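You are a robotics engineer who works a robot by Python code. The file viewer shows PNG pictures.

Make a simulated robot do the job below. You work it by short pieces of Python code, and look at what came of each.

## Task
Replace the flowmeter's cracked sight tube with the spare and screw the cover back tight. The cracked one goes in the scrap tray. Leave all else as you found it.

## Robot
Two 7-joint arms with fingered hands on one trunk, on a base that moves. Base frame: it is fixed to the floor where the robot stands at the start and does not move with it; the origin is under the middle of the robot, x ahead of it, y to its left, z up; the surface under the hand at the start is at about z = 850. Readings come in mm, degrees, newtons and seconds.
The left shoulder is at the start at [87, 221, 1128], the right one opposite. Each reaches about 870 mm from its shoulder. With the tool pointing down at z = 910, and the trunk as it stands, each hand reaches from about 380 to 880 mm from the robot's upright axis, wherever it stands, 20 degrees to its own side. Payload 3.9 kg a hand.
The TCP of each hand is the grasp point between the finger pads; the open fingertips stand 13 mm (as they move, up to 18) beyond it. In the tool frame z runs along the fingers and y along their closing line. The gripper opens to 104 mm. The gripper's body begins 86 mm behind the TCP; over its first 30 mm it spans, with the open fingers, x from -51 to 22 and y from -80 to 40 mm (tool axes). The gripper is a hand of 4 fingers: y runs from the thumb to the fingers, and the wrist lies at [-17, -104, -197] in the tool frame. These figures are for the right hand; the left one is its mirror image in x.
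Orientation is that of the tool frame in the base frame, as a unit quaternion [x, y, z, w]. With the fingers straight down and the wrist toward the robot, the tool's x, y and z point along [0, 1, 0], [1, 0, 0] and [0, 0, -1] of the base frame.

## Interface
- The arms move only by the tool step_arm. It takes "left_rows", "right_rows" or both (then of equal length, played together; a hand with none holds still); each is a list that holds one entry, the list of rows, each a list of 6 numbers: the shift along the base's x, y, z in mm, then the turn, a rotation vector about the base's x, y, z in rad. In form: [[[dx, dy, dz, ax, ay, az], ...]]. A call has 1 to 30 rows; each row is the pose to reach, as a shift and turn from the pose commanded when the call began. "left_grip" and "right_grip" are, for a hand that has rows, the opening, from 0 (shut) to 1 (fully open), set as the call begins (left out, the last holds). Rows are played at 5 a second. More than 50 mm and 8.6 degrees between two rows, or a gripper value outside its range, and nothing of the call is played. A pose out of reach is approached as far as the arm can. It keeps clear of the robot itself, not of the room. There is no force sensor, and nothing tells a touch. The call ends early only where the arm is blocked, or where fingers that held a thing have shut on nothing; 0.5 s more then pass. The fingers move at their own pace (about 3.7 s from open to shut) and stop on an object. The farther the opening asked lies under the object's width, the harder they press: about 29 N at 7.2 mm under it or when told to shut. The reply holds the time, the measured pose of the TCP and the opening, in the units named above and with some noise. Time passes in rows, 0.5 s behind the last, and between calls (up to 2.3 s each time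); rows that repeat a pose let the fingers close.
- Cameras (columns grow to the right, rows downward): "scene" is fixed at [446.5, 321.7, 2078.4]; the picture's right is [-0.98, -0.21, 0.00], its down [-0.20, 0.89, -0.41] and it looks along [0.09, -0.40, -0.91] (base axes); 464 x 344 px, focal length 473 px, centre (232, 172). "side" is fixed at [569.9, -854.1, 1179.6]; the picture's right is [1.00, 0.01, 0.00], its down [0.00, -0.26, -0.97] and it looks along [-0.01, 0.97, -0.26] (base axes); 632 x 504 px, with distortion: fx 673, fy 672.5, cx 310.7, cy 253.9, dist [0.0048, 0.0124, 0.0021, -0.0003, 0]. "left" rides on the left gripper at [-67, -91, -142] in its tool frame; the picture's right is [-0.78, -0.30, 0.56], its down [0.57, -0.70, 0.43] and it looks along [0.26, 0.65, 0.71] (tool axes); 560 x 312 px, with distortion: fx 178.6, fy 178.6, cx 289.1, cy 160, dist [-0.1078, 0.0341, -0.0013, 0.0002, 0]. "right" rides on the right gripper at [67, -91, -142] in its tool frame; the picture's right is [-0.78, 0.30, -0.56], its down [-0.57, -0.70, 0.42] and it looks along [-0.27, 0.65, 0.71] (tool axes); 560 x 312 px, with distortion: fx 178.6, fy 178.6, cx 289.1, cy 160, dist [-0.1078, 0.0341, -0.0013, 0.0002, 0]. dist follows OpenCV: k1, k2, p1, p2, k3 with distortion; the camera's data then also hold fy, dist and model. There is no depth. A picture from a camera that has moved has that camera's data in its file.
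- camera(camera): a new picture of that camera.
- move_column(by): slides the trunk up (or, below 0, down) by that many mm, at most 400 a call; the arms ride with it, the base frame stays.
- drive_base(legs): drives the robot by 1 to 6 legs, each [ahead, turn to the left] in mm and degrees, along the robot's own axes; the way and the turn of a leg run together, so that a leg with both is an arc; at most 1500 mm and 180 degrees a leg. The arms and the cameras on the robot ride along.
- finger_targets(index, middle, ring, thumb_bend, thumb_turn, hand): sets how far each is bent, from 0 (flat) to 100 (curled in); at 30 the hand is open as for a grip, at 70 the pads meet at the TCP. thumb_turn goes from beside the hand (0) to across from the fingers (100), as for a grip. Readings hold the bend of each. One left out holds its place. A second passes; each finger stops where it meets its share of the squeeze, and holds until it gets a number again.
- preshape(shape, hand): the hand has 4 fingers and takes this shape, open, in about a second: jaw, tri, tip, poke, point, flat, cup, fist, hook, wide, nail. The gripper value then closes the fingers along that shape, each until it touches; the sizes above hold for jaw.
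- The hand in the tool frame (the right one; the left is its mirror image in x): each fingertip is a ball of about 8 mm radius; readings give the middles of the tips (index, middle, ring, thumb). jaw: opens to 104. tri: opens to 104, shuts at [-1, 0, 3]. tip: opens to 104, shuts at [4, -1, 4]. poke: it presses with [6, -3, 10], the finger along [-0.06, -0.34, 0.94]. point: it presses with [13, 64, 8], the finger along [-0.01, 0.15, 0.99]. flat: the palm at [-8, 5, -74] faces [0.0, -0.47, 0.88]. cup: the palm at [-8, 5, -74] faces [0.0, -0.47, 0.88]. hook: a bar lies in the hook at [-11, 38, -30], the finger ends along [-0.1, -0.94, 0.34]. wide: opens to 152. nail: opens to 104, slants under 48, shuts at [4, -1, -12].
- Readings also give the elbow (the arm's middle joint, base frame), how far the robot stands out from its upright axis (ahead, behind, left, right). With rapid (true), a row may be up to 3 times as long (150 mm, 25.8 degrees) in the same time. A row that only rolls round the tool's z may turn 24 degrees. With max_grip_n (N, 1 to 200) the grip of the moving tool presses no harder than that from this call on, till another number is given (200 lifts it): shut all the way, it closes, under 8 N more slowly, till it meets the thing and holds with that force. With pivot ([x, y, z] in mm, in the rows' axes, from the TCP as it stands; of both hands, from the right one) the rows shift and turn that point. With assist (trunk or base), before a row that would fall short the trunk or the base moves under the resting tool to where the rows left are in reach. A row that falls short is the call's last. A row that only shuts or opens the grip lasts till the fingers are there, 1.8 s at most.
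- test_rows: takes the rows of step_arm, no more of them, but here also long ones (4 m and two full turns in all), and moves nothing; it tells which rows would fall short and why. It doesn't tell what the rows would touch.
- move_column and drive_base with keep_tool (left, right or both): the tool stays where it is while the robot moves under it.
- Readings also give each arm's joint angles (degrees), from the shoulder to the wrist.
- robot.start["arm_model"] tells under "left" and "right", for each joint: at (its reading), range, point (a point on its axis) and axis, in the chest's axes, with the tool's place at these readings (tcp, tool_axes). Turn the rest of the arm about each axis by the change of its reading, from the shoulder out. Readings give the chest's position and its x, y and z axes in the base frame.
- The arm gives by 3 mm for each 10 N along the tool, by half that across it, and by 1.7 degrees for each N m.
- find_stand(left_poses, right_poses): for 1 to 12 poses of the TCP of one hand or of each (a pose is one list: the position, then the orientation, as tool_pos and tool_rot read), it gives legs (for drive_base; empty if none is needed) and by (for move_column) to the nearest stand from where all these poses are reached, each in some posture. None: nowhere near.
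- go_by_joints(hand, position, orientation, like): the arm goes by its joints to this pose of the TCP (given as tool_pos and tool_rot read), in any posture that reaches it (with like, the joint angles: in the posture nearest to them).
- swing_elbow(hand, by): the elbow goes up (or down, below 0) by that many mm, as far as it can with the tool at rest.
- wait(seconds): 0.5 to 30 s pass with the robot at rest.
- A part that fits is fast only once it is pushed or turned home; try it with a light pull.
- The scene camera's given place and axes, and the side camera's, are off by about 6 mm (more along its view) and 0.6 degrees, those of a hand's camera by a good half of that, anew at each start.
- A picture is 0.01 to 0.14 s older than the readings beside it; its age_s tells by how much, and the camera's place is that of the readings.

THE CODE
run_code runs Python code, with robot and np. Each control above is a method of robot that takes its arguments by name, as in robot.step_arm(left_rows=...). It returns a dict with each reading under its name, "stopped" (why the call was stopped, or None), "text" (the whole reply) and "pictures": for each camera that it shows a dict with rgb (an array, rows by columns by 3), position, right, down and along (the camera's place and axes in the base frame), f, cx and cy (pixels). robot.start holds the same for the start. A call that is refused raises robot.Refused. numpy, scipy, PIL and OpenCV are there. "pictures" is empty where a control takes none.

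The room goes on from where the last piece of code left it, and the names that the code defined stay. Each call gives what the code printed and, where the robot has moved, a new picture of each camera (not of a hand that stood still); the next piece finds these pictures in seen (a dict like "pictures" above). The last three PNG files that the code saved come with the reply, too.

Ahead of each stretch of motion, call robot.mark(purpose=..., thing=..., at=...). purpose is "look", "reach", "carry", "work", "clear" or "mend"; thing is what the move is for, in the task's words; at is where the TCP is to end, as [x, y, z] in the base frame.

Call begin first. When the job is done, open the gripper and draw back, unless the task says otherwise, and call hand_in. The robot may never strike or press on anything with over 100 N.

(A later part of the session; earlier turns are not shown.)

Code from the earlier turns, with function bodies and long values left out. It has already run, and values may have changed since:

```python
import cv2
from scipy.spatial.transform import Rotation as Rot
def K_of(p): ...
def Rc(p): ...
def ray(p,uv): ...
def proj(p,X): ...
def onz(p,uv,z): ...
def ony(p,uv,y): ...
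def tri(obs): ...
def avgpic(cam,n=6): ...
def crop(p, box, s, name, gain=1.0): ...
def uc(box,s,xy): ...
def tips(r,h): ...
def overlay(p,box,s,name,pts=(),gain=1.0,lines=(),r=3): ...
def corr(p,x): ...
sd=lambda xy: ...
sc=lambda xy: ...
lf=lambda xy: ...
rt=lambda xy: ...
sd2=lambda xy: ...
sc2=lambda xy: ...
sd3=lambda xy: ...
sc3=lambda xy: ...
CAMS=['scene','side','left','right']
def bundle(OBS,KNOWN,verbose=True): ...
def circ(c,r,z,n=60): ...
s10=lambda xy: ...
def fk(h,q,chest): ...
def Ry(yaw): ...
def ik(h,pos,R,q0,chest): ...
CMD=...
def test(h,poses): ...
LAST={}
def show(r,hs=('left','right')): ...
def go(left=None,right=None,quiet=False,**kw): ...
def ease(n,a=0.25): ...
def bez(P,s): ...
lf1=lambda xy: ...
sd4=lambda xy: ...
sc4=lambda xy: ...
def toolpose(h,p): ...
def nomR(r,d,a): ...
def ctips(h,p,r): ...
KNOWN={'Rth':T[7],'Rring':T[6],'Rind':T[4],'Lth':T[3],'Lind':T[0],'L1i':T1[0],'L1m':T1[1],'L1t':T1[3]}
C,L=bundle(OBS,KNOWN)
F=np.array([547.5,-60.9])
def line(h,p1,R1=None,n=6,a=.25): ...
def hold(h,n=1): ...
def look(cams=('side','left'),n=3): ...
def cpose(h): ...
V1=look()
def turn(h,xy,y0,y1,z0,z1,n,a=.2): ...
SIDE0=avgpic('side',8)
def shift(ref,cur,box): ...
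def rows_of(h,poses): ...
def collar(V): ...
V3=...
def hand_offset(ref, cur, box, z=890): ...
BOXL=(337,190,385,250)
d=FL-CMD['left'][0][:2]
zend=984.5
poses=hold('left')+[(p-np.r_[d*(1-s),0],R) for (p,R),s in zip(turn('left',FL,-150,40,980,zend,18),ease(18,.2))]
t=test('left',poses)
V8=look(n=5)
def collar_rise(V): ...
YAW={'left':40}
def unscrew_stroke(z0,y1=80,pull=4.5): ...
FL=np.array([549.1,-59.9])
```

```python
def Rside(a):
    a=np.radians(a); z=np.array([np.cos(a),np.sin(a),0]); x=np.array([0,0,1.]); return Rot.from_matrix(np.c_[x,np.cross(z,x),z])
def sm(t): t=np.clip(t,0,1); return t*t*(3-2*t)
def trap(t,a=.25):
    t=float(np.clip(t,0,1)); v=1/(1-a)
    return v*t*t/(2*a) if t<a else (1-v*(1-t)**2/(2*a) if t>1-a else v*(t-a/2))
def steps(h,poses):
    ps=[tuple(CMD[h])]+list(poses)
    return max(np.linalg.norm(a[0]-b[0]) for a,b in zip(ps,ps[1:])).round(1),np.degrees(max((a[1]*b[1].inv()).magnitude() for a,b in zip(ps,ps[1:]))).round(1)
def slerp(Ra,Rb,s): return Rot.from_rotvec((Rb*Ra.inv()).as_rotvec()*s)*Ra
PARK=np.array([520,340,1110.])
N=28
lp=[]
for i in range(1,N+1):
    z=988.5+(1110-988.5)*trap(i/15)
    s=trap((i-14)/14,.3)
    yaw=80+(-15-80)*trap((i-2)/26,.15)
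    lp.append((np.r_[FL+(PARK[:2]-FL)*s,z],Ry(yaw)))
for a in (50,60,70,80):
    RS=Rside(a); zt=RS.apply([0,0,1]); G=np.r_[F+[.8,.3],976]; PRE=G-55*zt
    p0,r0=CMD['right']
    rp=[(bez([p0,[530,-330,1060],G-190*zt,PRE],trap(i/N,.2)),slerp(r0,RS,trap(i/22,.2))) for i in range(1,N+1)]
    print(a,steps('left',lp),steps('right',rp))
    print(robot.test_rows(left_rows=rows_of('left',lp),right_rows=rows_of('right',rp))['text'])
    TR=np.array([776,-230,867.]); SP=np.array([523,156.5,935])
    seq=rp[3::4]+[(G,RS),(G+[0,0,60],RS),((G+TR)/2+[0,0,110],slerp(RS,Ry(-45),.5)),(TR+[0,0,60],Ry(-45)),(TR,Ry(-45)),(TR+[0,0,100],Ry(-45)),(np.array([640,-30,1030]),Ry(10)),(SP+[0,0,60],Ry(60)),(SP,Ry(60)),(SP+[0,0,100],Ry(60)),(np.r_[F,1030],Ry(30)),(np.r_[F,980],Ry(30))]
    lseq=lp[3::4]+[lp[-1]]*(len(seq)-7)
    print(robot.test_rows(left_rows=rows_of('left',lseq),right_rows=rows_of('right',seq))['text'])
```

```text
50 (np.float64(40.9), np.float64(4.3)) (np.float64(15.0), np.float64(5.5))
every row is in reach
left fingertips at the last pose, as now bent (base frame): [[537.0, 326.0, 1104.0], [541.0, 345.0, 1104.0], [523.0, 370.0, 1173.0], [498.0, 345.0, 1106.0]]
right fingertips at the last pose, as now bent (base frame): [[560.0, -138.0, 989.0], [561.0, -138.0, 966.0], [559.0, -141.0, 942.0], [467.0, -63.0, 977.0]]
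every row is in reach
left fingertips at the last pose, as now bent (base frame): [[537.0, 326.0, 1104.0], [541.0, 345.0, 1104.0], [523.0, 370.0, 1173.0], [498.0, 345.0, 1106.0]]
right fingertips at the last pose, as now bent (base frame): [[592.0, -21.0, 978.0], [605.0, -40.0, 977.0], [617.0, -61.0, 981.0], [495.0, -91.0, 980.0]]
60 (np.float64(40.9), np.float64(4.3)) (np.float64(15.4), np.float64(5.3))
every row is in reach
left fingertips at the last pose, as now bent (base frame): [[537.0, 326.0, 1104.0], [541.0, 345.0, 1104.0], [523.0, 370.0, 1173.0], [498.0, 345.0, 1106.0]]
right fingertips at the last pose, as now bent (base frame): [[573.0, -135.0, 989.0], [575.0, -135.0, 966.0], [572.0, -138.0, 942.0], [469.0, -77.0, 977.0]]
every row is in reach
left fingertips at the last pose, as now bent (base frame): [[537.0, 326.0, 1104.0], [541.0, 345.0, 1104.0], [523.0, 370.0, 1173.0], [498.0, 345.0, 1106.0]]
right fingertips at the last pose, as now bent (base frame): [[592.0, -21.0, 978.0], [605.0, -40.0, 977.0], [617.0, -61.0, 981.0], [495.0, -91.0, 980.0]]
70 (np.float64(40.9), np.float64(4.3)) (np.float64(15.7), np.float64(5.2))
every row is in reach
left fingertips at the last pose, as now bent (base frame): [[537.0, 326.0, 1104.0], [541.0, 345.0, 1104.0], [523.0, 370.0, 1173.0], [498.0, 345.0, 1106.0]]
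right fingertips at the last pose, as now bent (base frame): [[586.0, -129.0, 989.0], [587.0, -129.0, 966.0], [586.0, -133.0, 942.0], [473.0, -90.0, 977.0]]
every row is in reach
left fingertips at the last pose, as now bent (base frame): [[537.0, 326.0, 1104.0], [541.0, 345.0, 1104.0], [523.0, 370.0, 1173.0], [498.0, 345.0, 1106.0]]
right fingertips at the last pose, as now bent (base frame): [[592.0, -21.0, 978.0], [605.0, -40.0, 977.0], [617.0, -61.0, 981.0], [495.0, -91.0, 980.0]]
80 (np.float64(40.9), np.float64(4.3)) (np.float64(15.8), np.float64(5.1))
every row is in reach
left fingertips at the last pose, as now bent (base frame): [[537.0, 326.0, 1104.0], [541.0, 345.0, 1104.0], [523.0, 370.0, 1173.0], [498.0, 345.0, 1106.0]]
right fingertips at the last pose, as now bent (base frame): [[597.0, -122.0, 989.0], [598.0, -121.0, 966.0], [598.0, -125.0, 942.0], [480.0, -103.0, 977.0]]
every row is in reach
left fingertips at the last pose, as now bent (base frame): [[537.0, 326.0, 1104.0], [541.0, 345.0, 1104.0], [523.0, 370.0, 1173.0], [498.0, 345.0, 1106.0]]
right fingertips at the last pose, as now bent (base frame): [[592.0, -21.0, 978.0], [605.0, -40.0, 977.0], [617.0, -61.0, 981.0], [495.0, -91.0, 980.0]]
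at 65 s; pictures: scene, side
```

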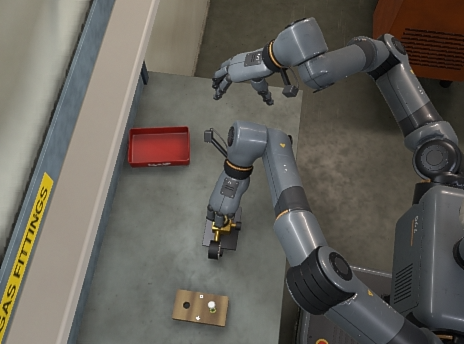

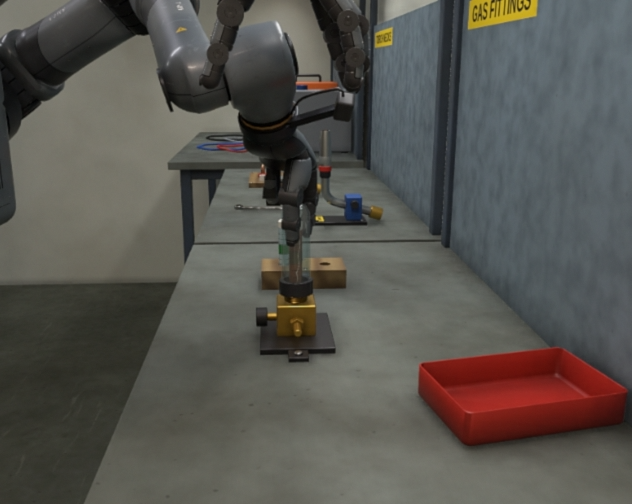

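```python
def spheres(h,p,R):
    m=1 if h=='right' else -1
    pts=np.array([[67,-91,-142,25],[35,-85,-150,20],[-17,-104,-197,60],[-17,-72,-154,48],[-12,-30,-110,42],[-12,20,-75,42],[-12,55,-35,35],[0,50,0,22],[0,-50,0,15],[0,-45,-50,20]],float)
    pts[:,0]*=m; return p+R.apply(pts[:,:3]),pts[:,3]
a=60
RS=Rside(a); zt=RS.apply([0,0,1]); G=np.r_[F+[.8,.3],976]; PRE=G-55*zt
p0,r0=CMD['right']
rp=[(bez([p0,[540,-370,1090],G-200*zt,PRE],trap(i/N,.12)),slerp(r0,RS,trap(i/20,.15))) for i in range(1,N+1)]
ql=np.array(LAST['r']['left_joint angles']); qr=np.array(LAST['r']['right_joint angles']); ch=np.array([0,0,1120.])
for i,((pl,Rl),(pr,Rr)) in enumerate(zip([tuple(CMD['left'])]+lp,[tuple(CMD['right'])]+rp)):
    ql,e=ik('left',pl,Rl,ql,ch); qr,e2=ik('right',pr,Rr,qr,ch)
    J=fk('left',ql,ch)[2]; Jr=fk('right',qr,ch)[2]
    A,ra=spheres('left',pl,Rl); B,rb=spheres('right',pr,Rr)
    A=np.vstack([A,np.linspace(J[3],J[5],6)]); ra=np.r_[ra,[60,60,60,70,90,95]]
    D=np.linalg.norm(A[:,None]-B[None],axis=2)-ra[:,None]-rb[None]
    if i%2==0: print(i,D.min().round(),np.unravel_index(D.argmin(),D.shape),'lowest',(B[:,2]-rb).min().round(),'R elbow',Jr[3].round(),pl.round(),pr.round())
```

```text
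0 2.0 (np.int64(15), np.int64(9)) lowest 1147.0 R elbow [ 236. -470. 1142.] [549. -60. 988.] [ 543. -271. 1170.]
2 8.0 (np.int64(15), np.int64(9)) lowest 1142.0 R elbow [ 224. -477. 1133.] [549. -60. 994.] [ 542. -277. 1164.]
4 25.0 (np.int64(15), np.int64(0)) lowest 1127.0 R elbow [ 196. -488. 1098.] [ 549.  -60. 1011.] [ 540. -293. 1146.]
6 34.0 (np.int64(15), np.int64(0)) lowest 1106.0 R elbow [ 172. -487. 1047.] [ 549.  -60. 1033.] [ 534. -303. 1125.]
8 57.0 (np.int64(15), np.int64(0)) lowest 1084.0 R elbow [ 147. -475.  996.] [ 549.  -60. 1055.] [ 527. -305. 1104.]
10 89.0 (np.int64(15), np.int64(0)) lowest 1062.0 R elbow [ 120. -453.  949.] [ 549.  -60. 1076.] [ 519. -300. 1083.]
12 126.0 (np.int64(15), np.int64(0)) lowest 1042.0 R elbow [  89. -422.  909.] [ 549.  -60. 1097.] [ 511. -290. 1062.]
14 156.0 (np.int64(8), np.int64(8)) lowest 1015.0 R elbow [  57. -381.  876.] [ 549.  -60. 1109.] [ 504. -274. 1043.]
16 166.0 (np.int64(8), np.int64(8)) lowest 987.0 R elbow [  26. -332.  854.] [ 548.  -40. 1110.] [ 498. -254. 1025.]
18 205.0 (np.int64(8), np.int64(8)) lowest 943.0 R elbow [ -25. -370.  887.] [ 543.   18. 1110.] [ 494. -230. 1009.]
20 263.0 (np.int64(8), np.int64(8)) lowest 919.0 R elbow [ -29. -333.  869.] [ 538.   99. 1110.] [ 493. -203.  996.]
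22 322.0 (np.int64(8), np.int64(8)) lowest 909.0 R elbow [ -24. -304.  856.] [ 532.  181. 1110.] [ 496. -174.  986.]
24 377.0 (np.int64(7), np.int64(8)) lowest 902.0 R elbow [ -14. -274.  846.] [ 526.  262. 1110.] [ 504. -144.  979.]
26 398.0 (np.int64(7), np.int64(8)) lowest 899.0 R elbow [  -1. -247.  839.] [ 521.  321. 1110.] [ 516. -117.  976.]
28 404.0 (np.int64(7), np.int64(8)) lowest 899.0 R elbow [   5. -238.  837.] [ 520.  340. 1110.] [ 521. -108.  976.]
at 65 s; pictures: none, as the robot has not moved
```

```python
a=65
RS=Rside(a); zt=RS.apply([0,0,1]); G=np.r_[F+[.8,.3],976]; PRE=G-45*zt
rp=[(bez([p0,[540,-370,1090],G-200*zt,PRE],trap(i/N,.12)),slerp(r0,RS,trap(i/21,.15))) for i in range(1,N+1)]
robot.mark(purpose='carry',thing="flowmeter's cover",at=PARK.tolist())
r=robot.preshape(shape='tri',hand='right')
t=robot.test_rows(left_rows=rows_of('left',lp),right_rows=rows_of('right',rp)); print(t['text']); assert t['text'].startswith('every')
r=go(left=lp,right=rp,right_grip=0.55)
A2={c:avgpic(c,4) for c in CAMS}; W1={c:corr(A2[c],C[c]) for c in CAMS}; R_A2=r
cpose('right')
T2=ctips('right',A2['right'],r)
PL=np.array([L[k] for k in L if k not in KNOWN])
overlay(W1['side'],(235,170,355,320),7,'a.png',T2,1.8)
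overlay(W1['right'],(180,90,360,280),5,'b.png',np.vstack([PL,T2]),1.6,lines=[circ(F,8.2,1000),circ(F,13,914),circ(F,7.5,976)])
crop(W1['left'],(230,130,400,270),6,'c.png',1.6)
```

```text
every row is in reach
left fingertips at the last pose, as now bent (base frame): [[537.0, 326.0, 1104.0], [541.0, 345.0, 1104.0], [523.0, 370.0, 1173.0], [498.0, 345.0, 1106.0]]
right fingertips at the last pose, as now bent (base frame): [[584.0, -123.0, 989.0], [585.0, -123.0, 966.0], [502.0, -142.0, 947.0], [475.0, -75.0, 977.0]]
t 72.3 stopped None chest [3.0000e-01 5.0000e-01 1.1198e+03]
left pos [ 520.1  340.4 1108.2] err [ 0.1  0.4 -1.8] rot err [ 0.16 -0.02  0.05] open 25.4 bend [60.0, 61.0, 100.0, 60.0, 100.0]
  tips [[-9.7, 21.0, 4.6], [11.5, 20.4, 3.1], [30.5, -3.7, -65.0], [0.5, -21.7, 2.8]] q [125.0, 112.0, -107.0, 123.0, 101.0, -63.0, 20.0] elbow [  93.  491. 1232.]
right pos [529.7 -99.7 976.1] err [0.4 1.7 0.1] rot err [-0.4   0.03  0.22] open 58.0 bend [48.0, 48.0, 95.0, 47.0, 100.0]
  tips [[9.4, 36.4, 4.0], [-10.1, 36.8, 3.8], [-30.3, -7.4, -53.7], [0.0, -37.5, 2.6]] q [-13.0, 14.0, -15.0, 135.0, 28.0, -30.0, 76.0] elbow [  29. -281.  840.]
right campose [ 529.  -101.1  976.8] -cmd [-0.3  0.3  0.8] [-0.28  0.17  0.26]
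at 72 s; pictures: scene, right, left, side, a.png, b.png, c.png
```

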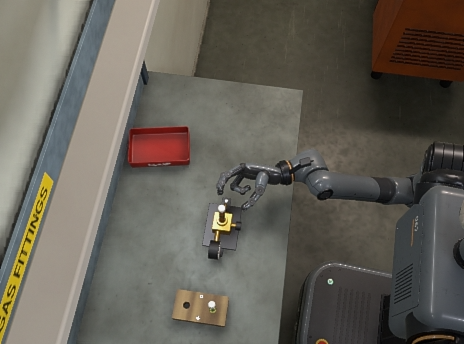

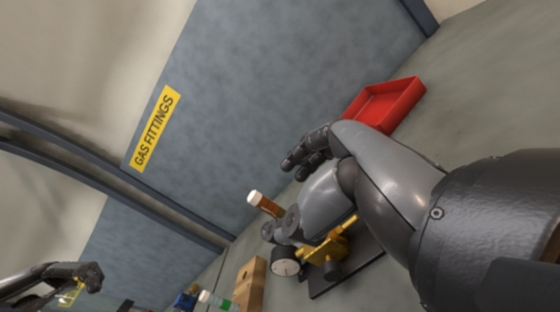

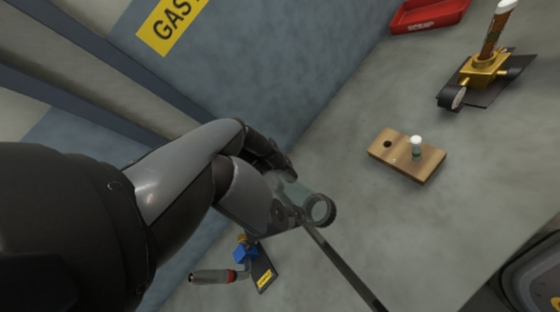

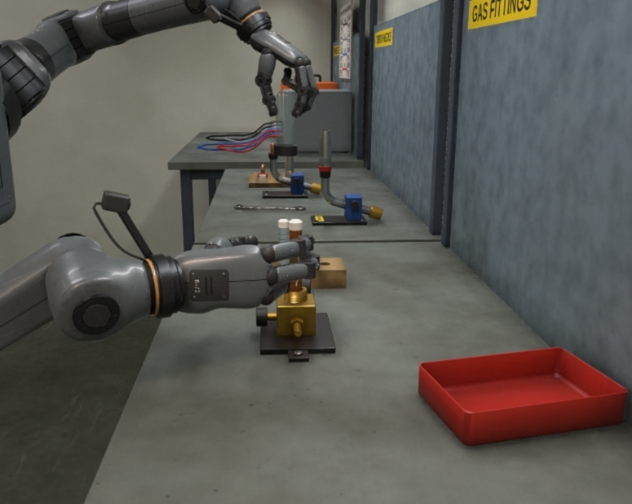

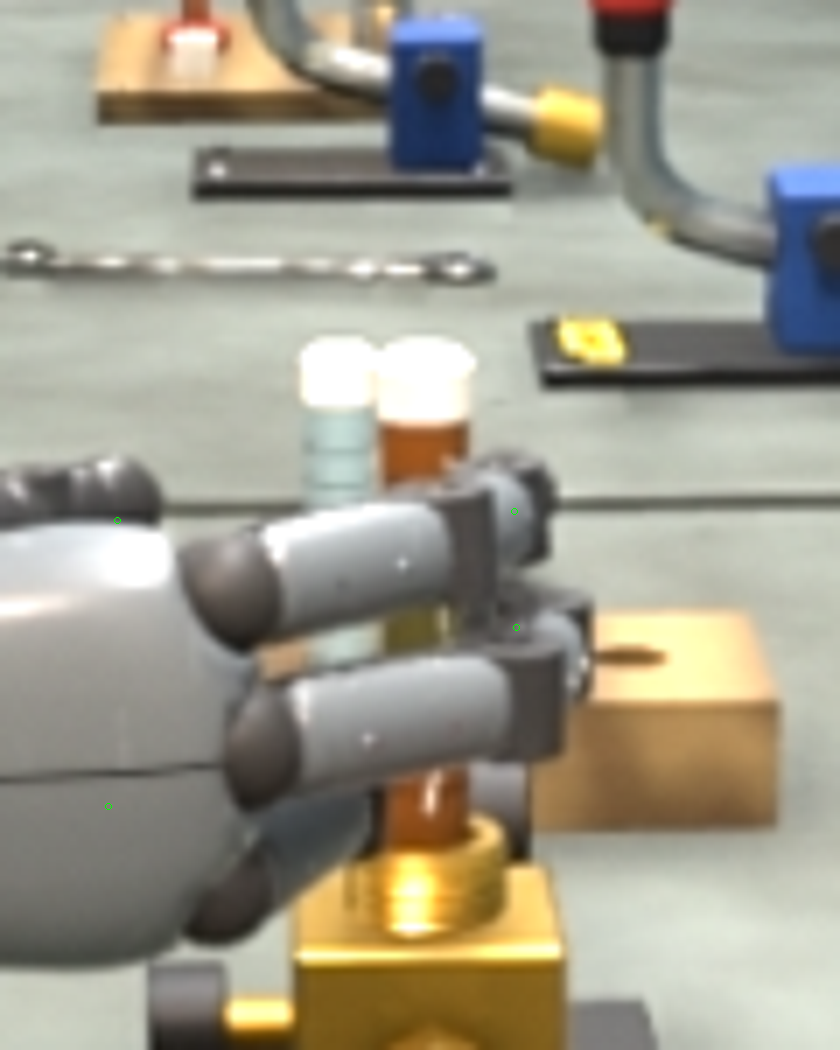

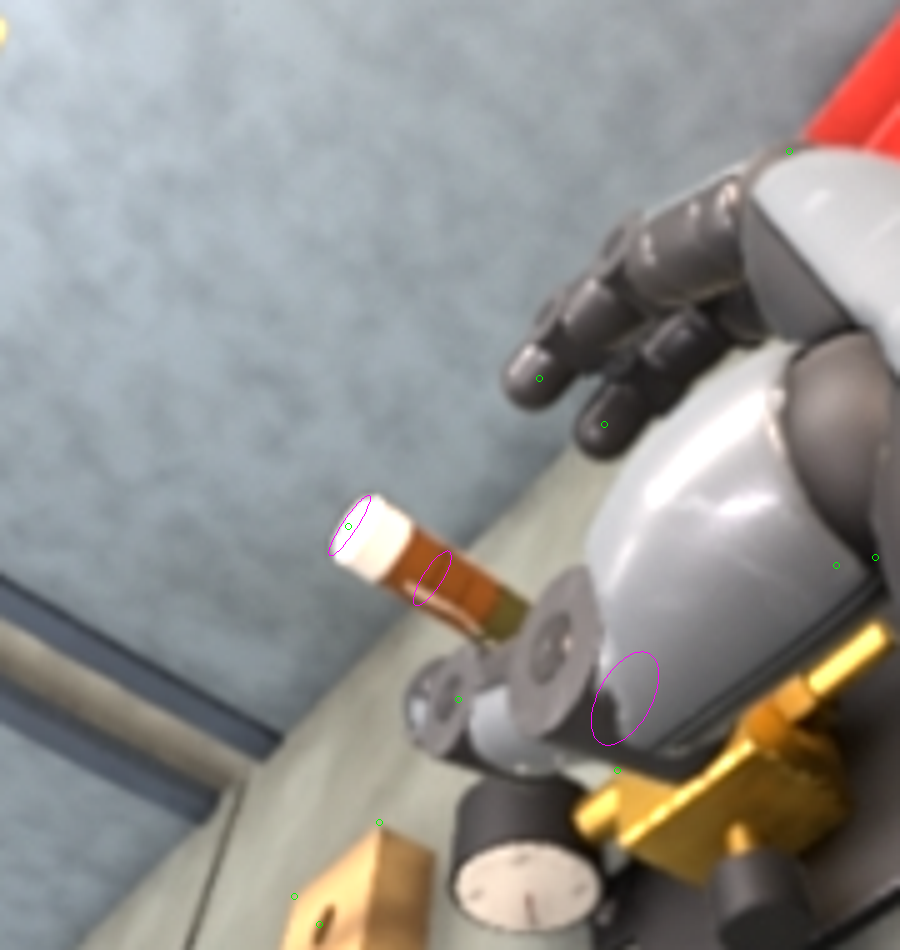

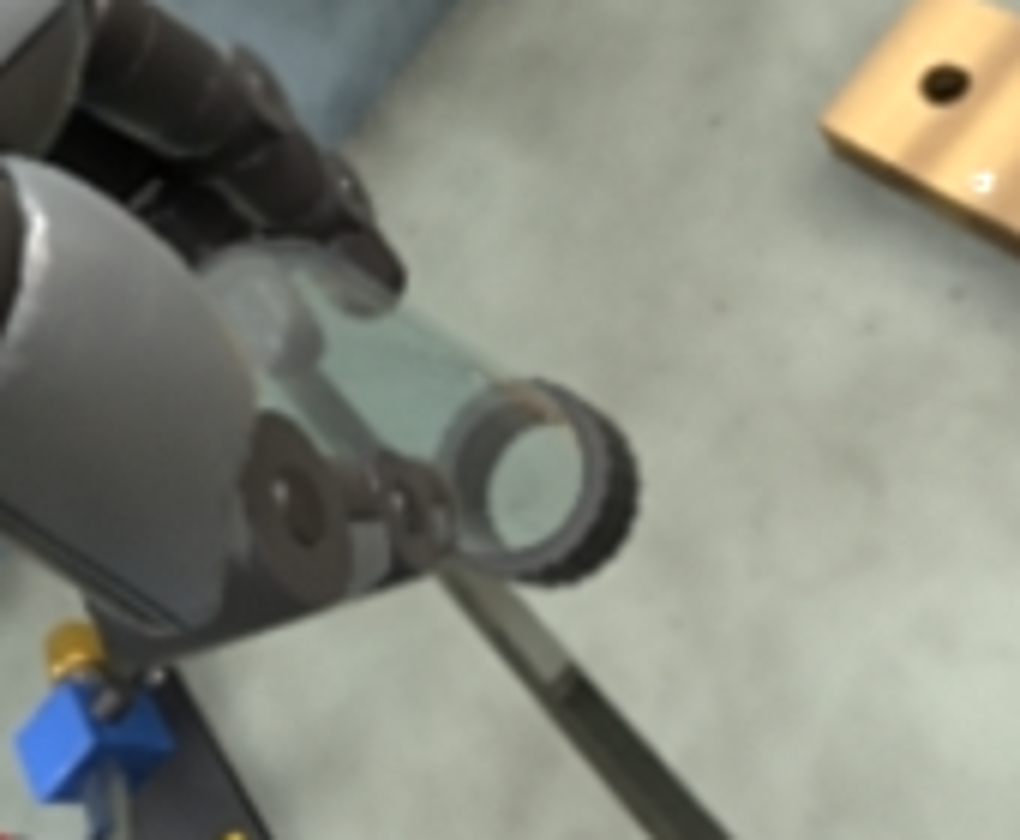

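```python
G=np.r_[F,976]-2.5*zt-[0,0.8,0]
robot.mark(purpose='reach',thing='cracked sight tube',at=G.round(1).tolist())
go(right=line('right',G,n=5),right_grip=0.4)
go(right=hold('right'),right_grip=0.0,max_grip_n=20)
cpose('right')
W2=look(('side','right','left'))
crop(W2['right'],(220,110,340,240),8,'b.png',1.4)
crop(W2['side'],(235,170,355,320),7,'a.png',1.5)
```

```text
t 73.8 stopped None chest [4.00e-01 4.00e-01 1.12e+03]
right pos [545.8 -65.1 975.9] err [-0.6 -1.1 -0.1] rot err [-0.4   0.03  0.22] open 41.2 bend [54.0, 54.0, 95.0, 54.0, 100.0]
  tips [[8.6, 29.3, 3.3], [-10.7, 28.3, 3.5], [-30.3, -7.4, -53.7], [-0.3, -30.2, 2.6]] q [-9.0, 11.0, -21.0, 130.0, 17.0, -29.0, 83.0] elbow [  51. -269.  837.]
t 75.9 stopped None chest [4.00e-01 5.00e-01 1.12e+03]
right pos [546.1 -64.9 976.1] err [-0.3 -0.9  0.1] rot err [-0.4   0.03  0.22] open 6.6 bend [67.0, 67.0, 99.0, 65.0, 100.0]
  tips [[8.1, 10.8, 4.8], [-11.4, 12.4, 3.9], [-29.8, -7.4, -60.4], [0.3, -15.7, 2.9]] q [-9.0, 11.0, -21.0, 130.0, 17.0, -29.0, 83.0] elbow [  51. -269.  837.]
right campose [545.5 -63.5 975.8] -cmd [-0.9  0.5 -0.2] [-0.3   0.24  0.18]
at 76 s; pictures: scene, right, side, b.png, a.png
```

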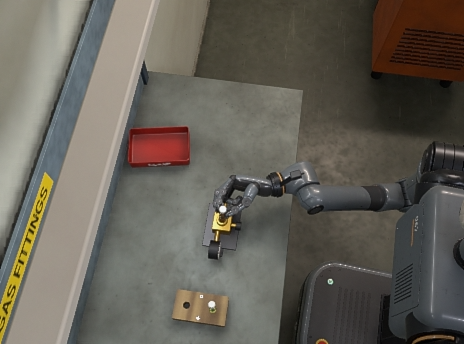

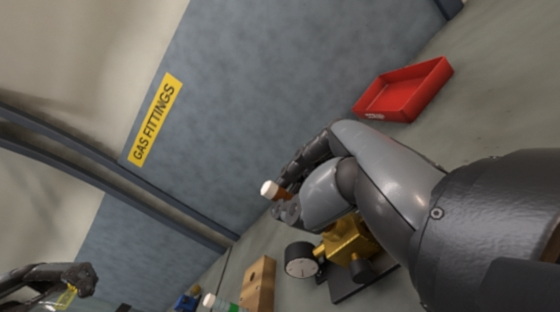

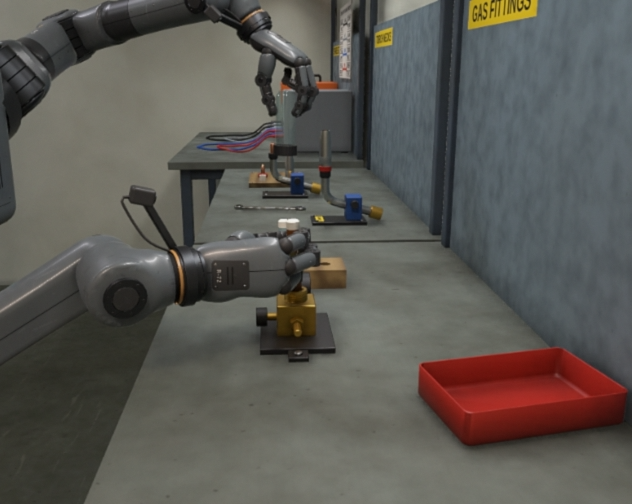

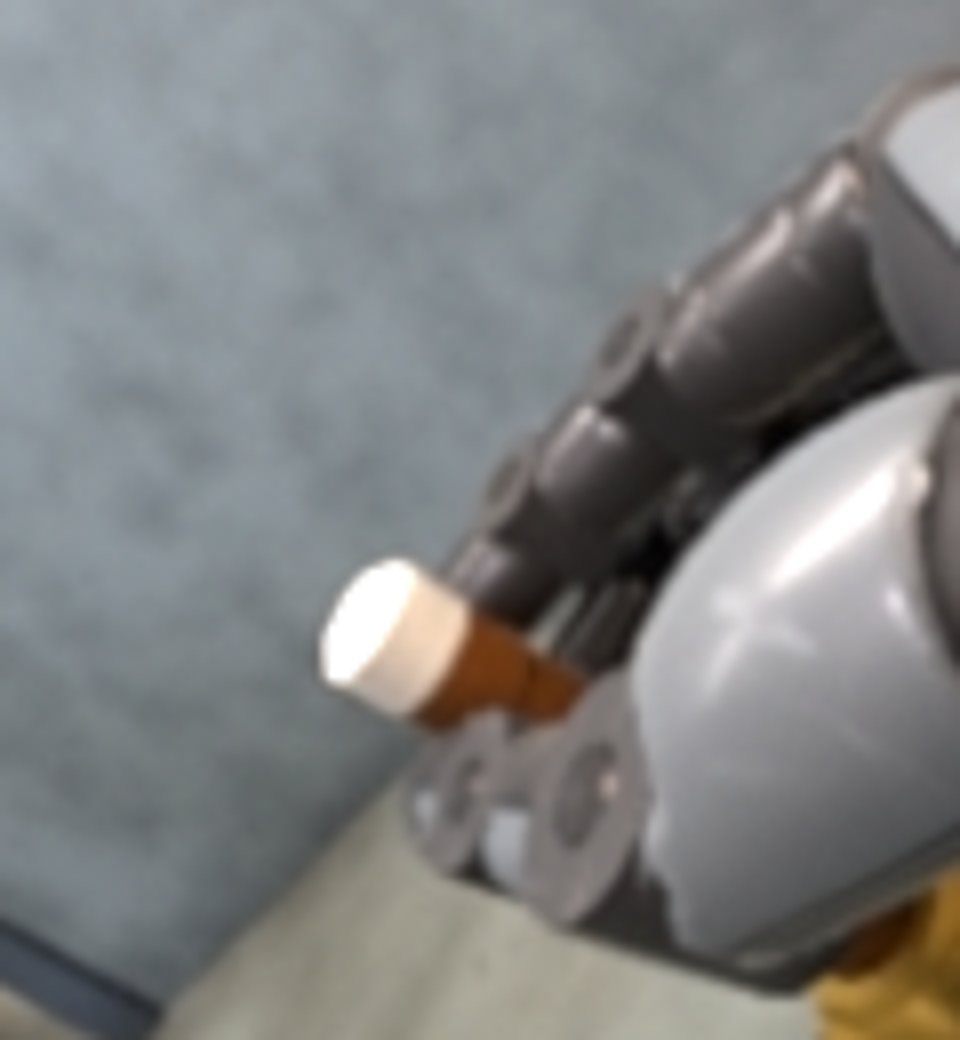

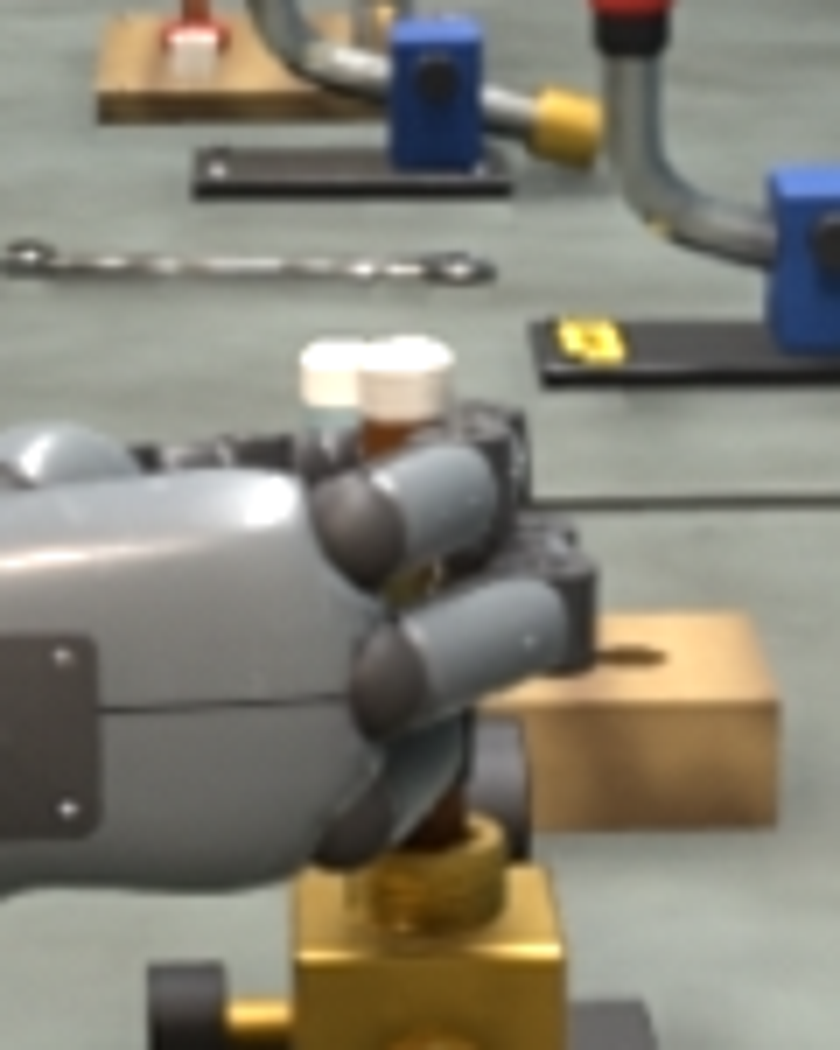

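```python
UP=G+[0,0,48]
robot.mark(purpose='work',thing='cracked sight tube',at=UP.round(1).tolist())
r=go(right=line('right',UP,n=7,a=.4))
cpose('right')
A3={c:avgpic(c,4) for c in CAMS}; W3={c:corr(A3[c],C[c]) for c in CAMS}
crop(W3['right'],(220,110,340,240),8,'b.png',1.4)
crop(W3['side'],(235,170,355,320),7,'a.png',1.5)
crop(W3['left'],(420,0,560,130),7,'c.png',1.5)
```

```text
t 77.6 stopped None chest [4.0000e-01 5.0000e-01 1.1199e+03]
right pos [ 546.1  -63.6 1024.3] err [-0.3  0.4  0.3] rot err [-0.4   0.03  0.22] open 6.6 bend [67.0, 67.0, 100.0, 65.0, 100.0]
  tips [[8.1, 10.8, 4.8], [-11.4, 12.4, 3.9], [-30.0, -4.9, -62.8], [0.3, -15.7, 2.9]] q [-4.0, 13.0, -20.0, 134.0, 13.0, -36.0, 90.0] elbow [  78. -280.  836.]
right campose [ 547.   -64.5 1025.4] -cmd [ 0.6 -0.5  1.4] [-0.4   0.18  0.18]
at 78 s; pictures: scene, right, side, b.png, a.png, c.png
```

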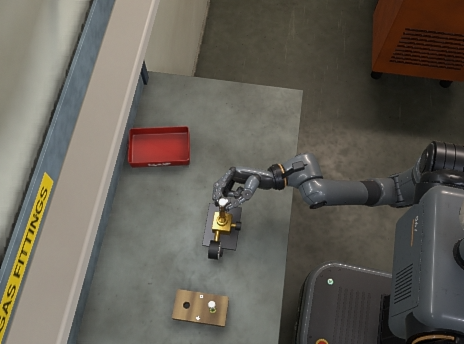

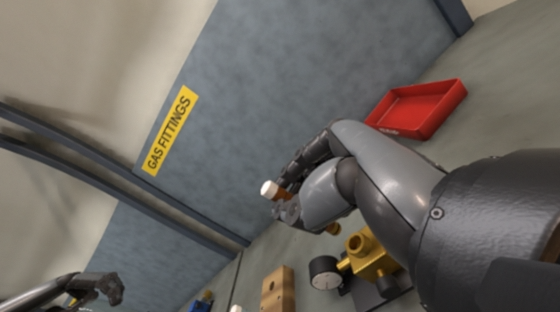

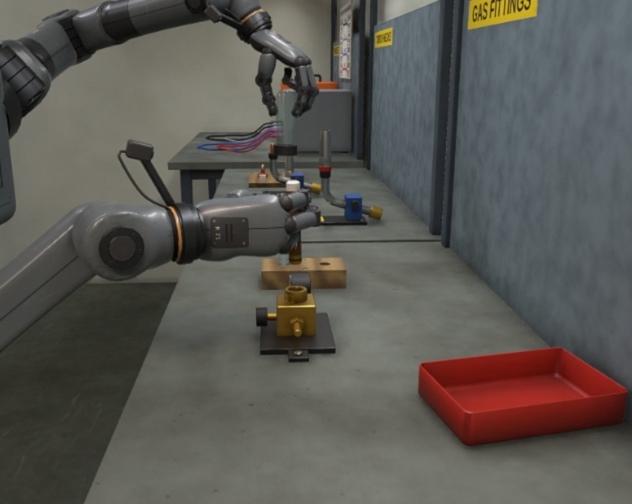

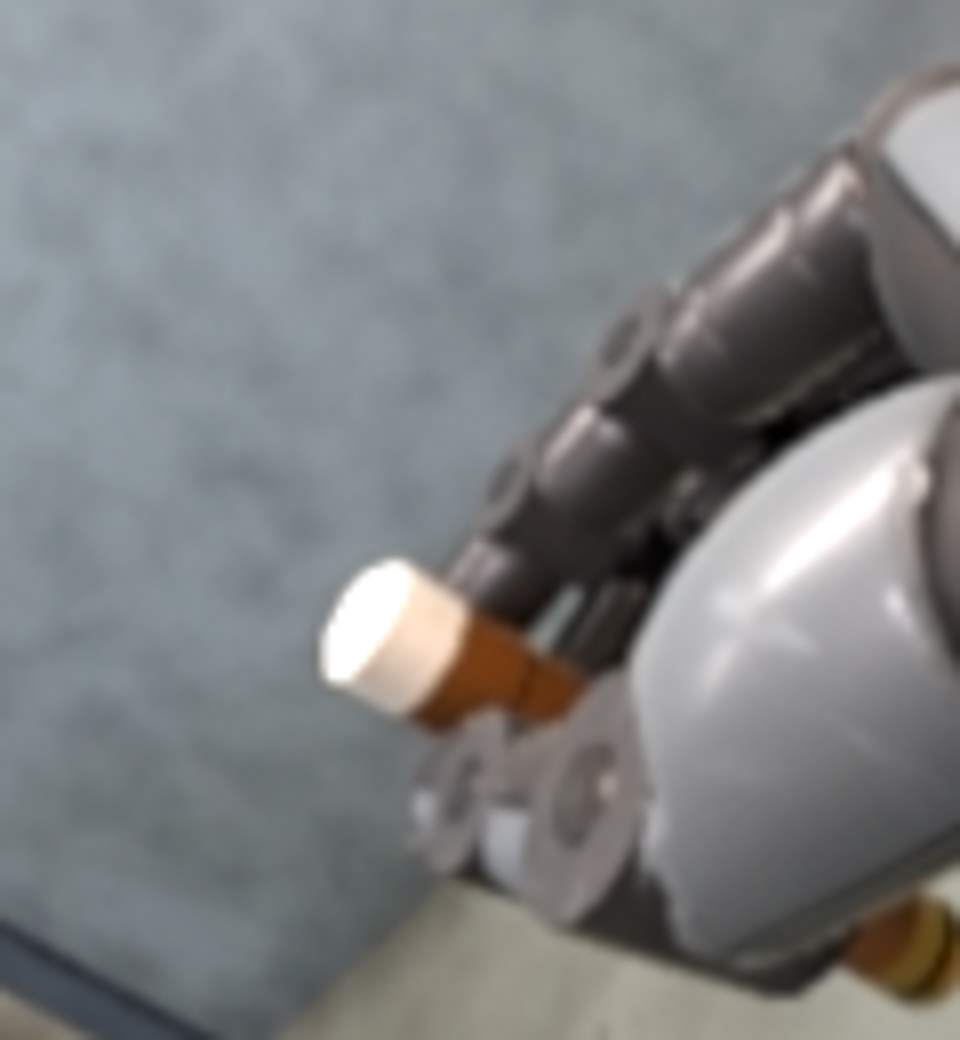

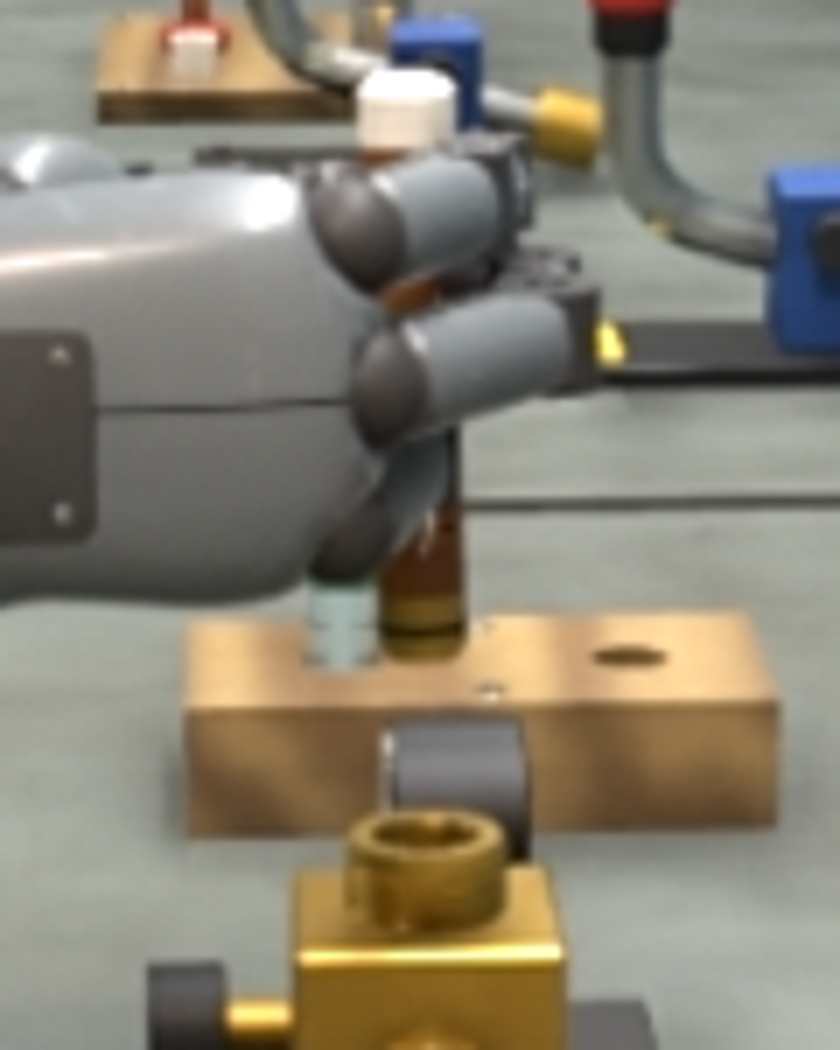

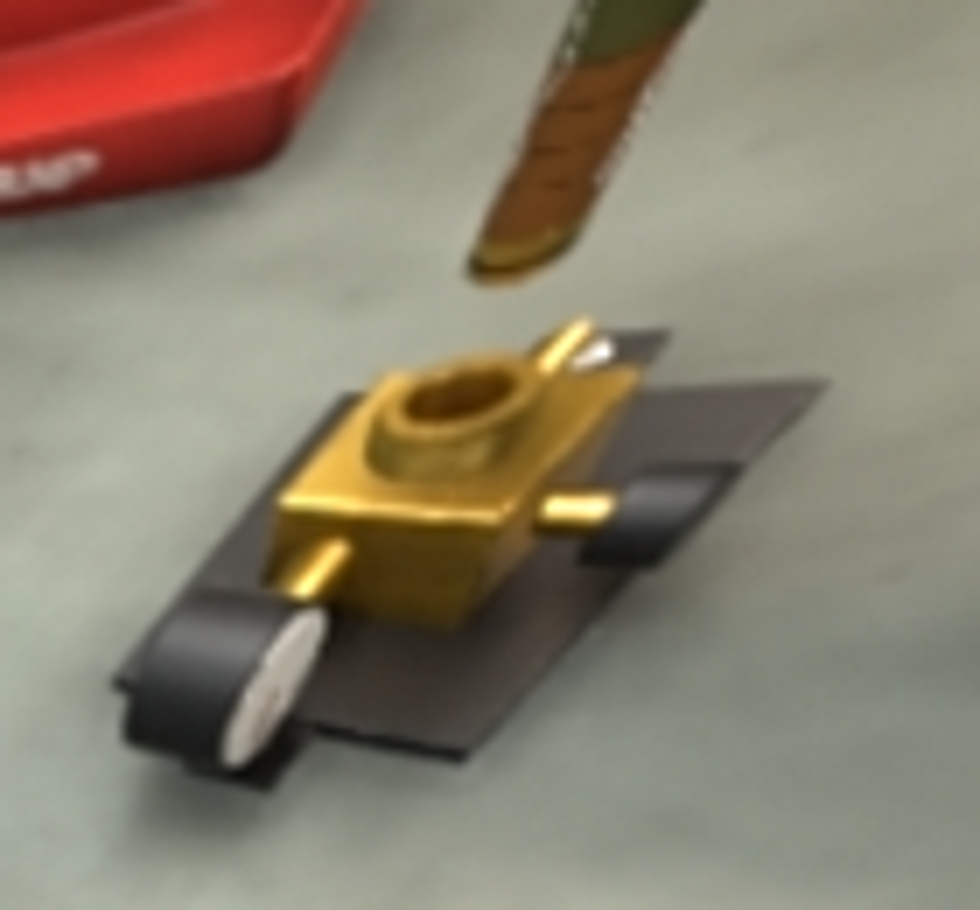

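```python
TR=np.array([775,-232,869.])
p0,r0=CMD['right']; N=22
rp=[(bez([p0,[630,-130,1040],[775,-232,1010],[775,-232,940],TR],trap(i/N,.25)),slerp(r0,Ry(-45),trap(i/17,.2))) for i in range(1,N+1)]
print(steps('right',rp))
t=test('right',rp); assert t['text'].startswith('every')
robot.mark(purpose='carry',thing='cracked sight tube',at=TR.tolist())
r=go(right=rp)
cpose('right')
A4={c:avgpic(c,4) for c in CAMS}; W4={c:corr(A4[c],C[c]) for c in CAMS}
crop(W4['right'],(170,90,420,312),4,'b.png',1.4)
crop(W4['side'],(400,260,632,460),5,'a.png',1.5)
crop(W4['scene'],(110,100,260,270),6,'c.png',1.2)
```

```text
(np.float64(29.6), np.float64(6.7))
every row is in reach
right fingertips at the last pose, as now bent (base frame): [[788.0, -234.0, 865.0], [776.0, -248.0, 866.0], [750.0, -249.0, 933.0], [764.0, -221.0, 867.0]]
t 82.4 stopped None chest [7.0000e-01 5.0000e-01 1.1202e+03]
right pos [ 773.7 -230.3  869. ] err [-1.3  1.7  0. ] rot err [ 0.19 -0.17  0.18] open 7.0 bend [67.0, 68.0, 100.0, 65.0, 100.0]
  tips [[8.1, 10.8, 4.8], [-11.9, 11.4, 3.7], [-29.2, -4.5, -64.3], [1.2, -14.9, 2.8]] q [63.0, 24.0, -43.0, 52.0, 21.0, -83.0, 75.0] elbow [ 353. -269. 1028.]
right campose [ 775.  -231.3  869.9] -cmd [0.  0.7 0.9] [ 0.14 -0.04  0.07]
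at 82 s; pictures: scene, right, side, b.png, a.png, c.png
```

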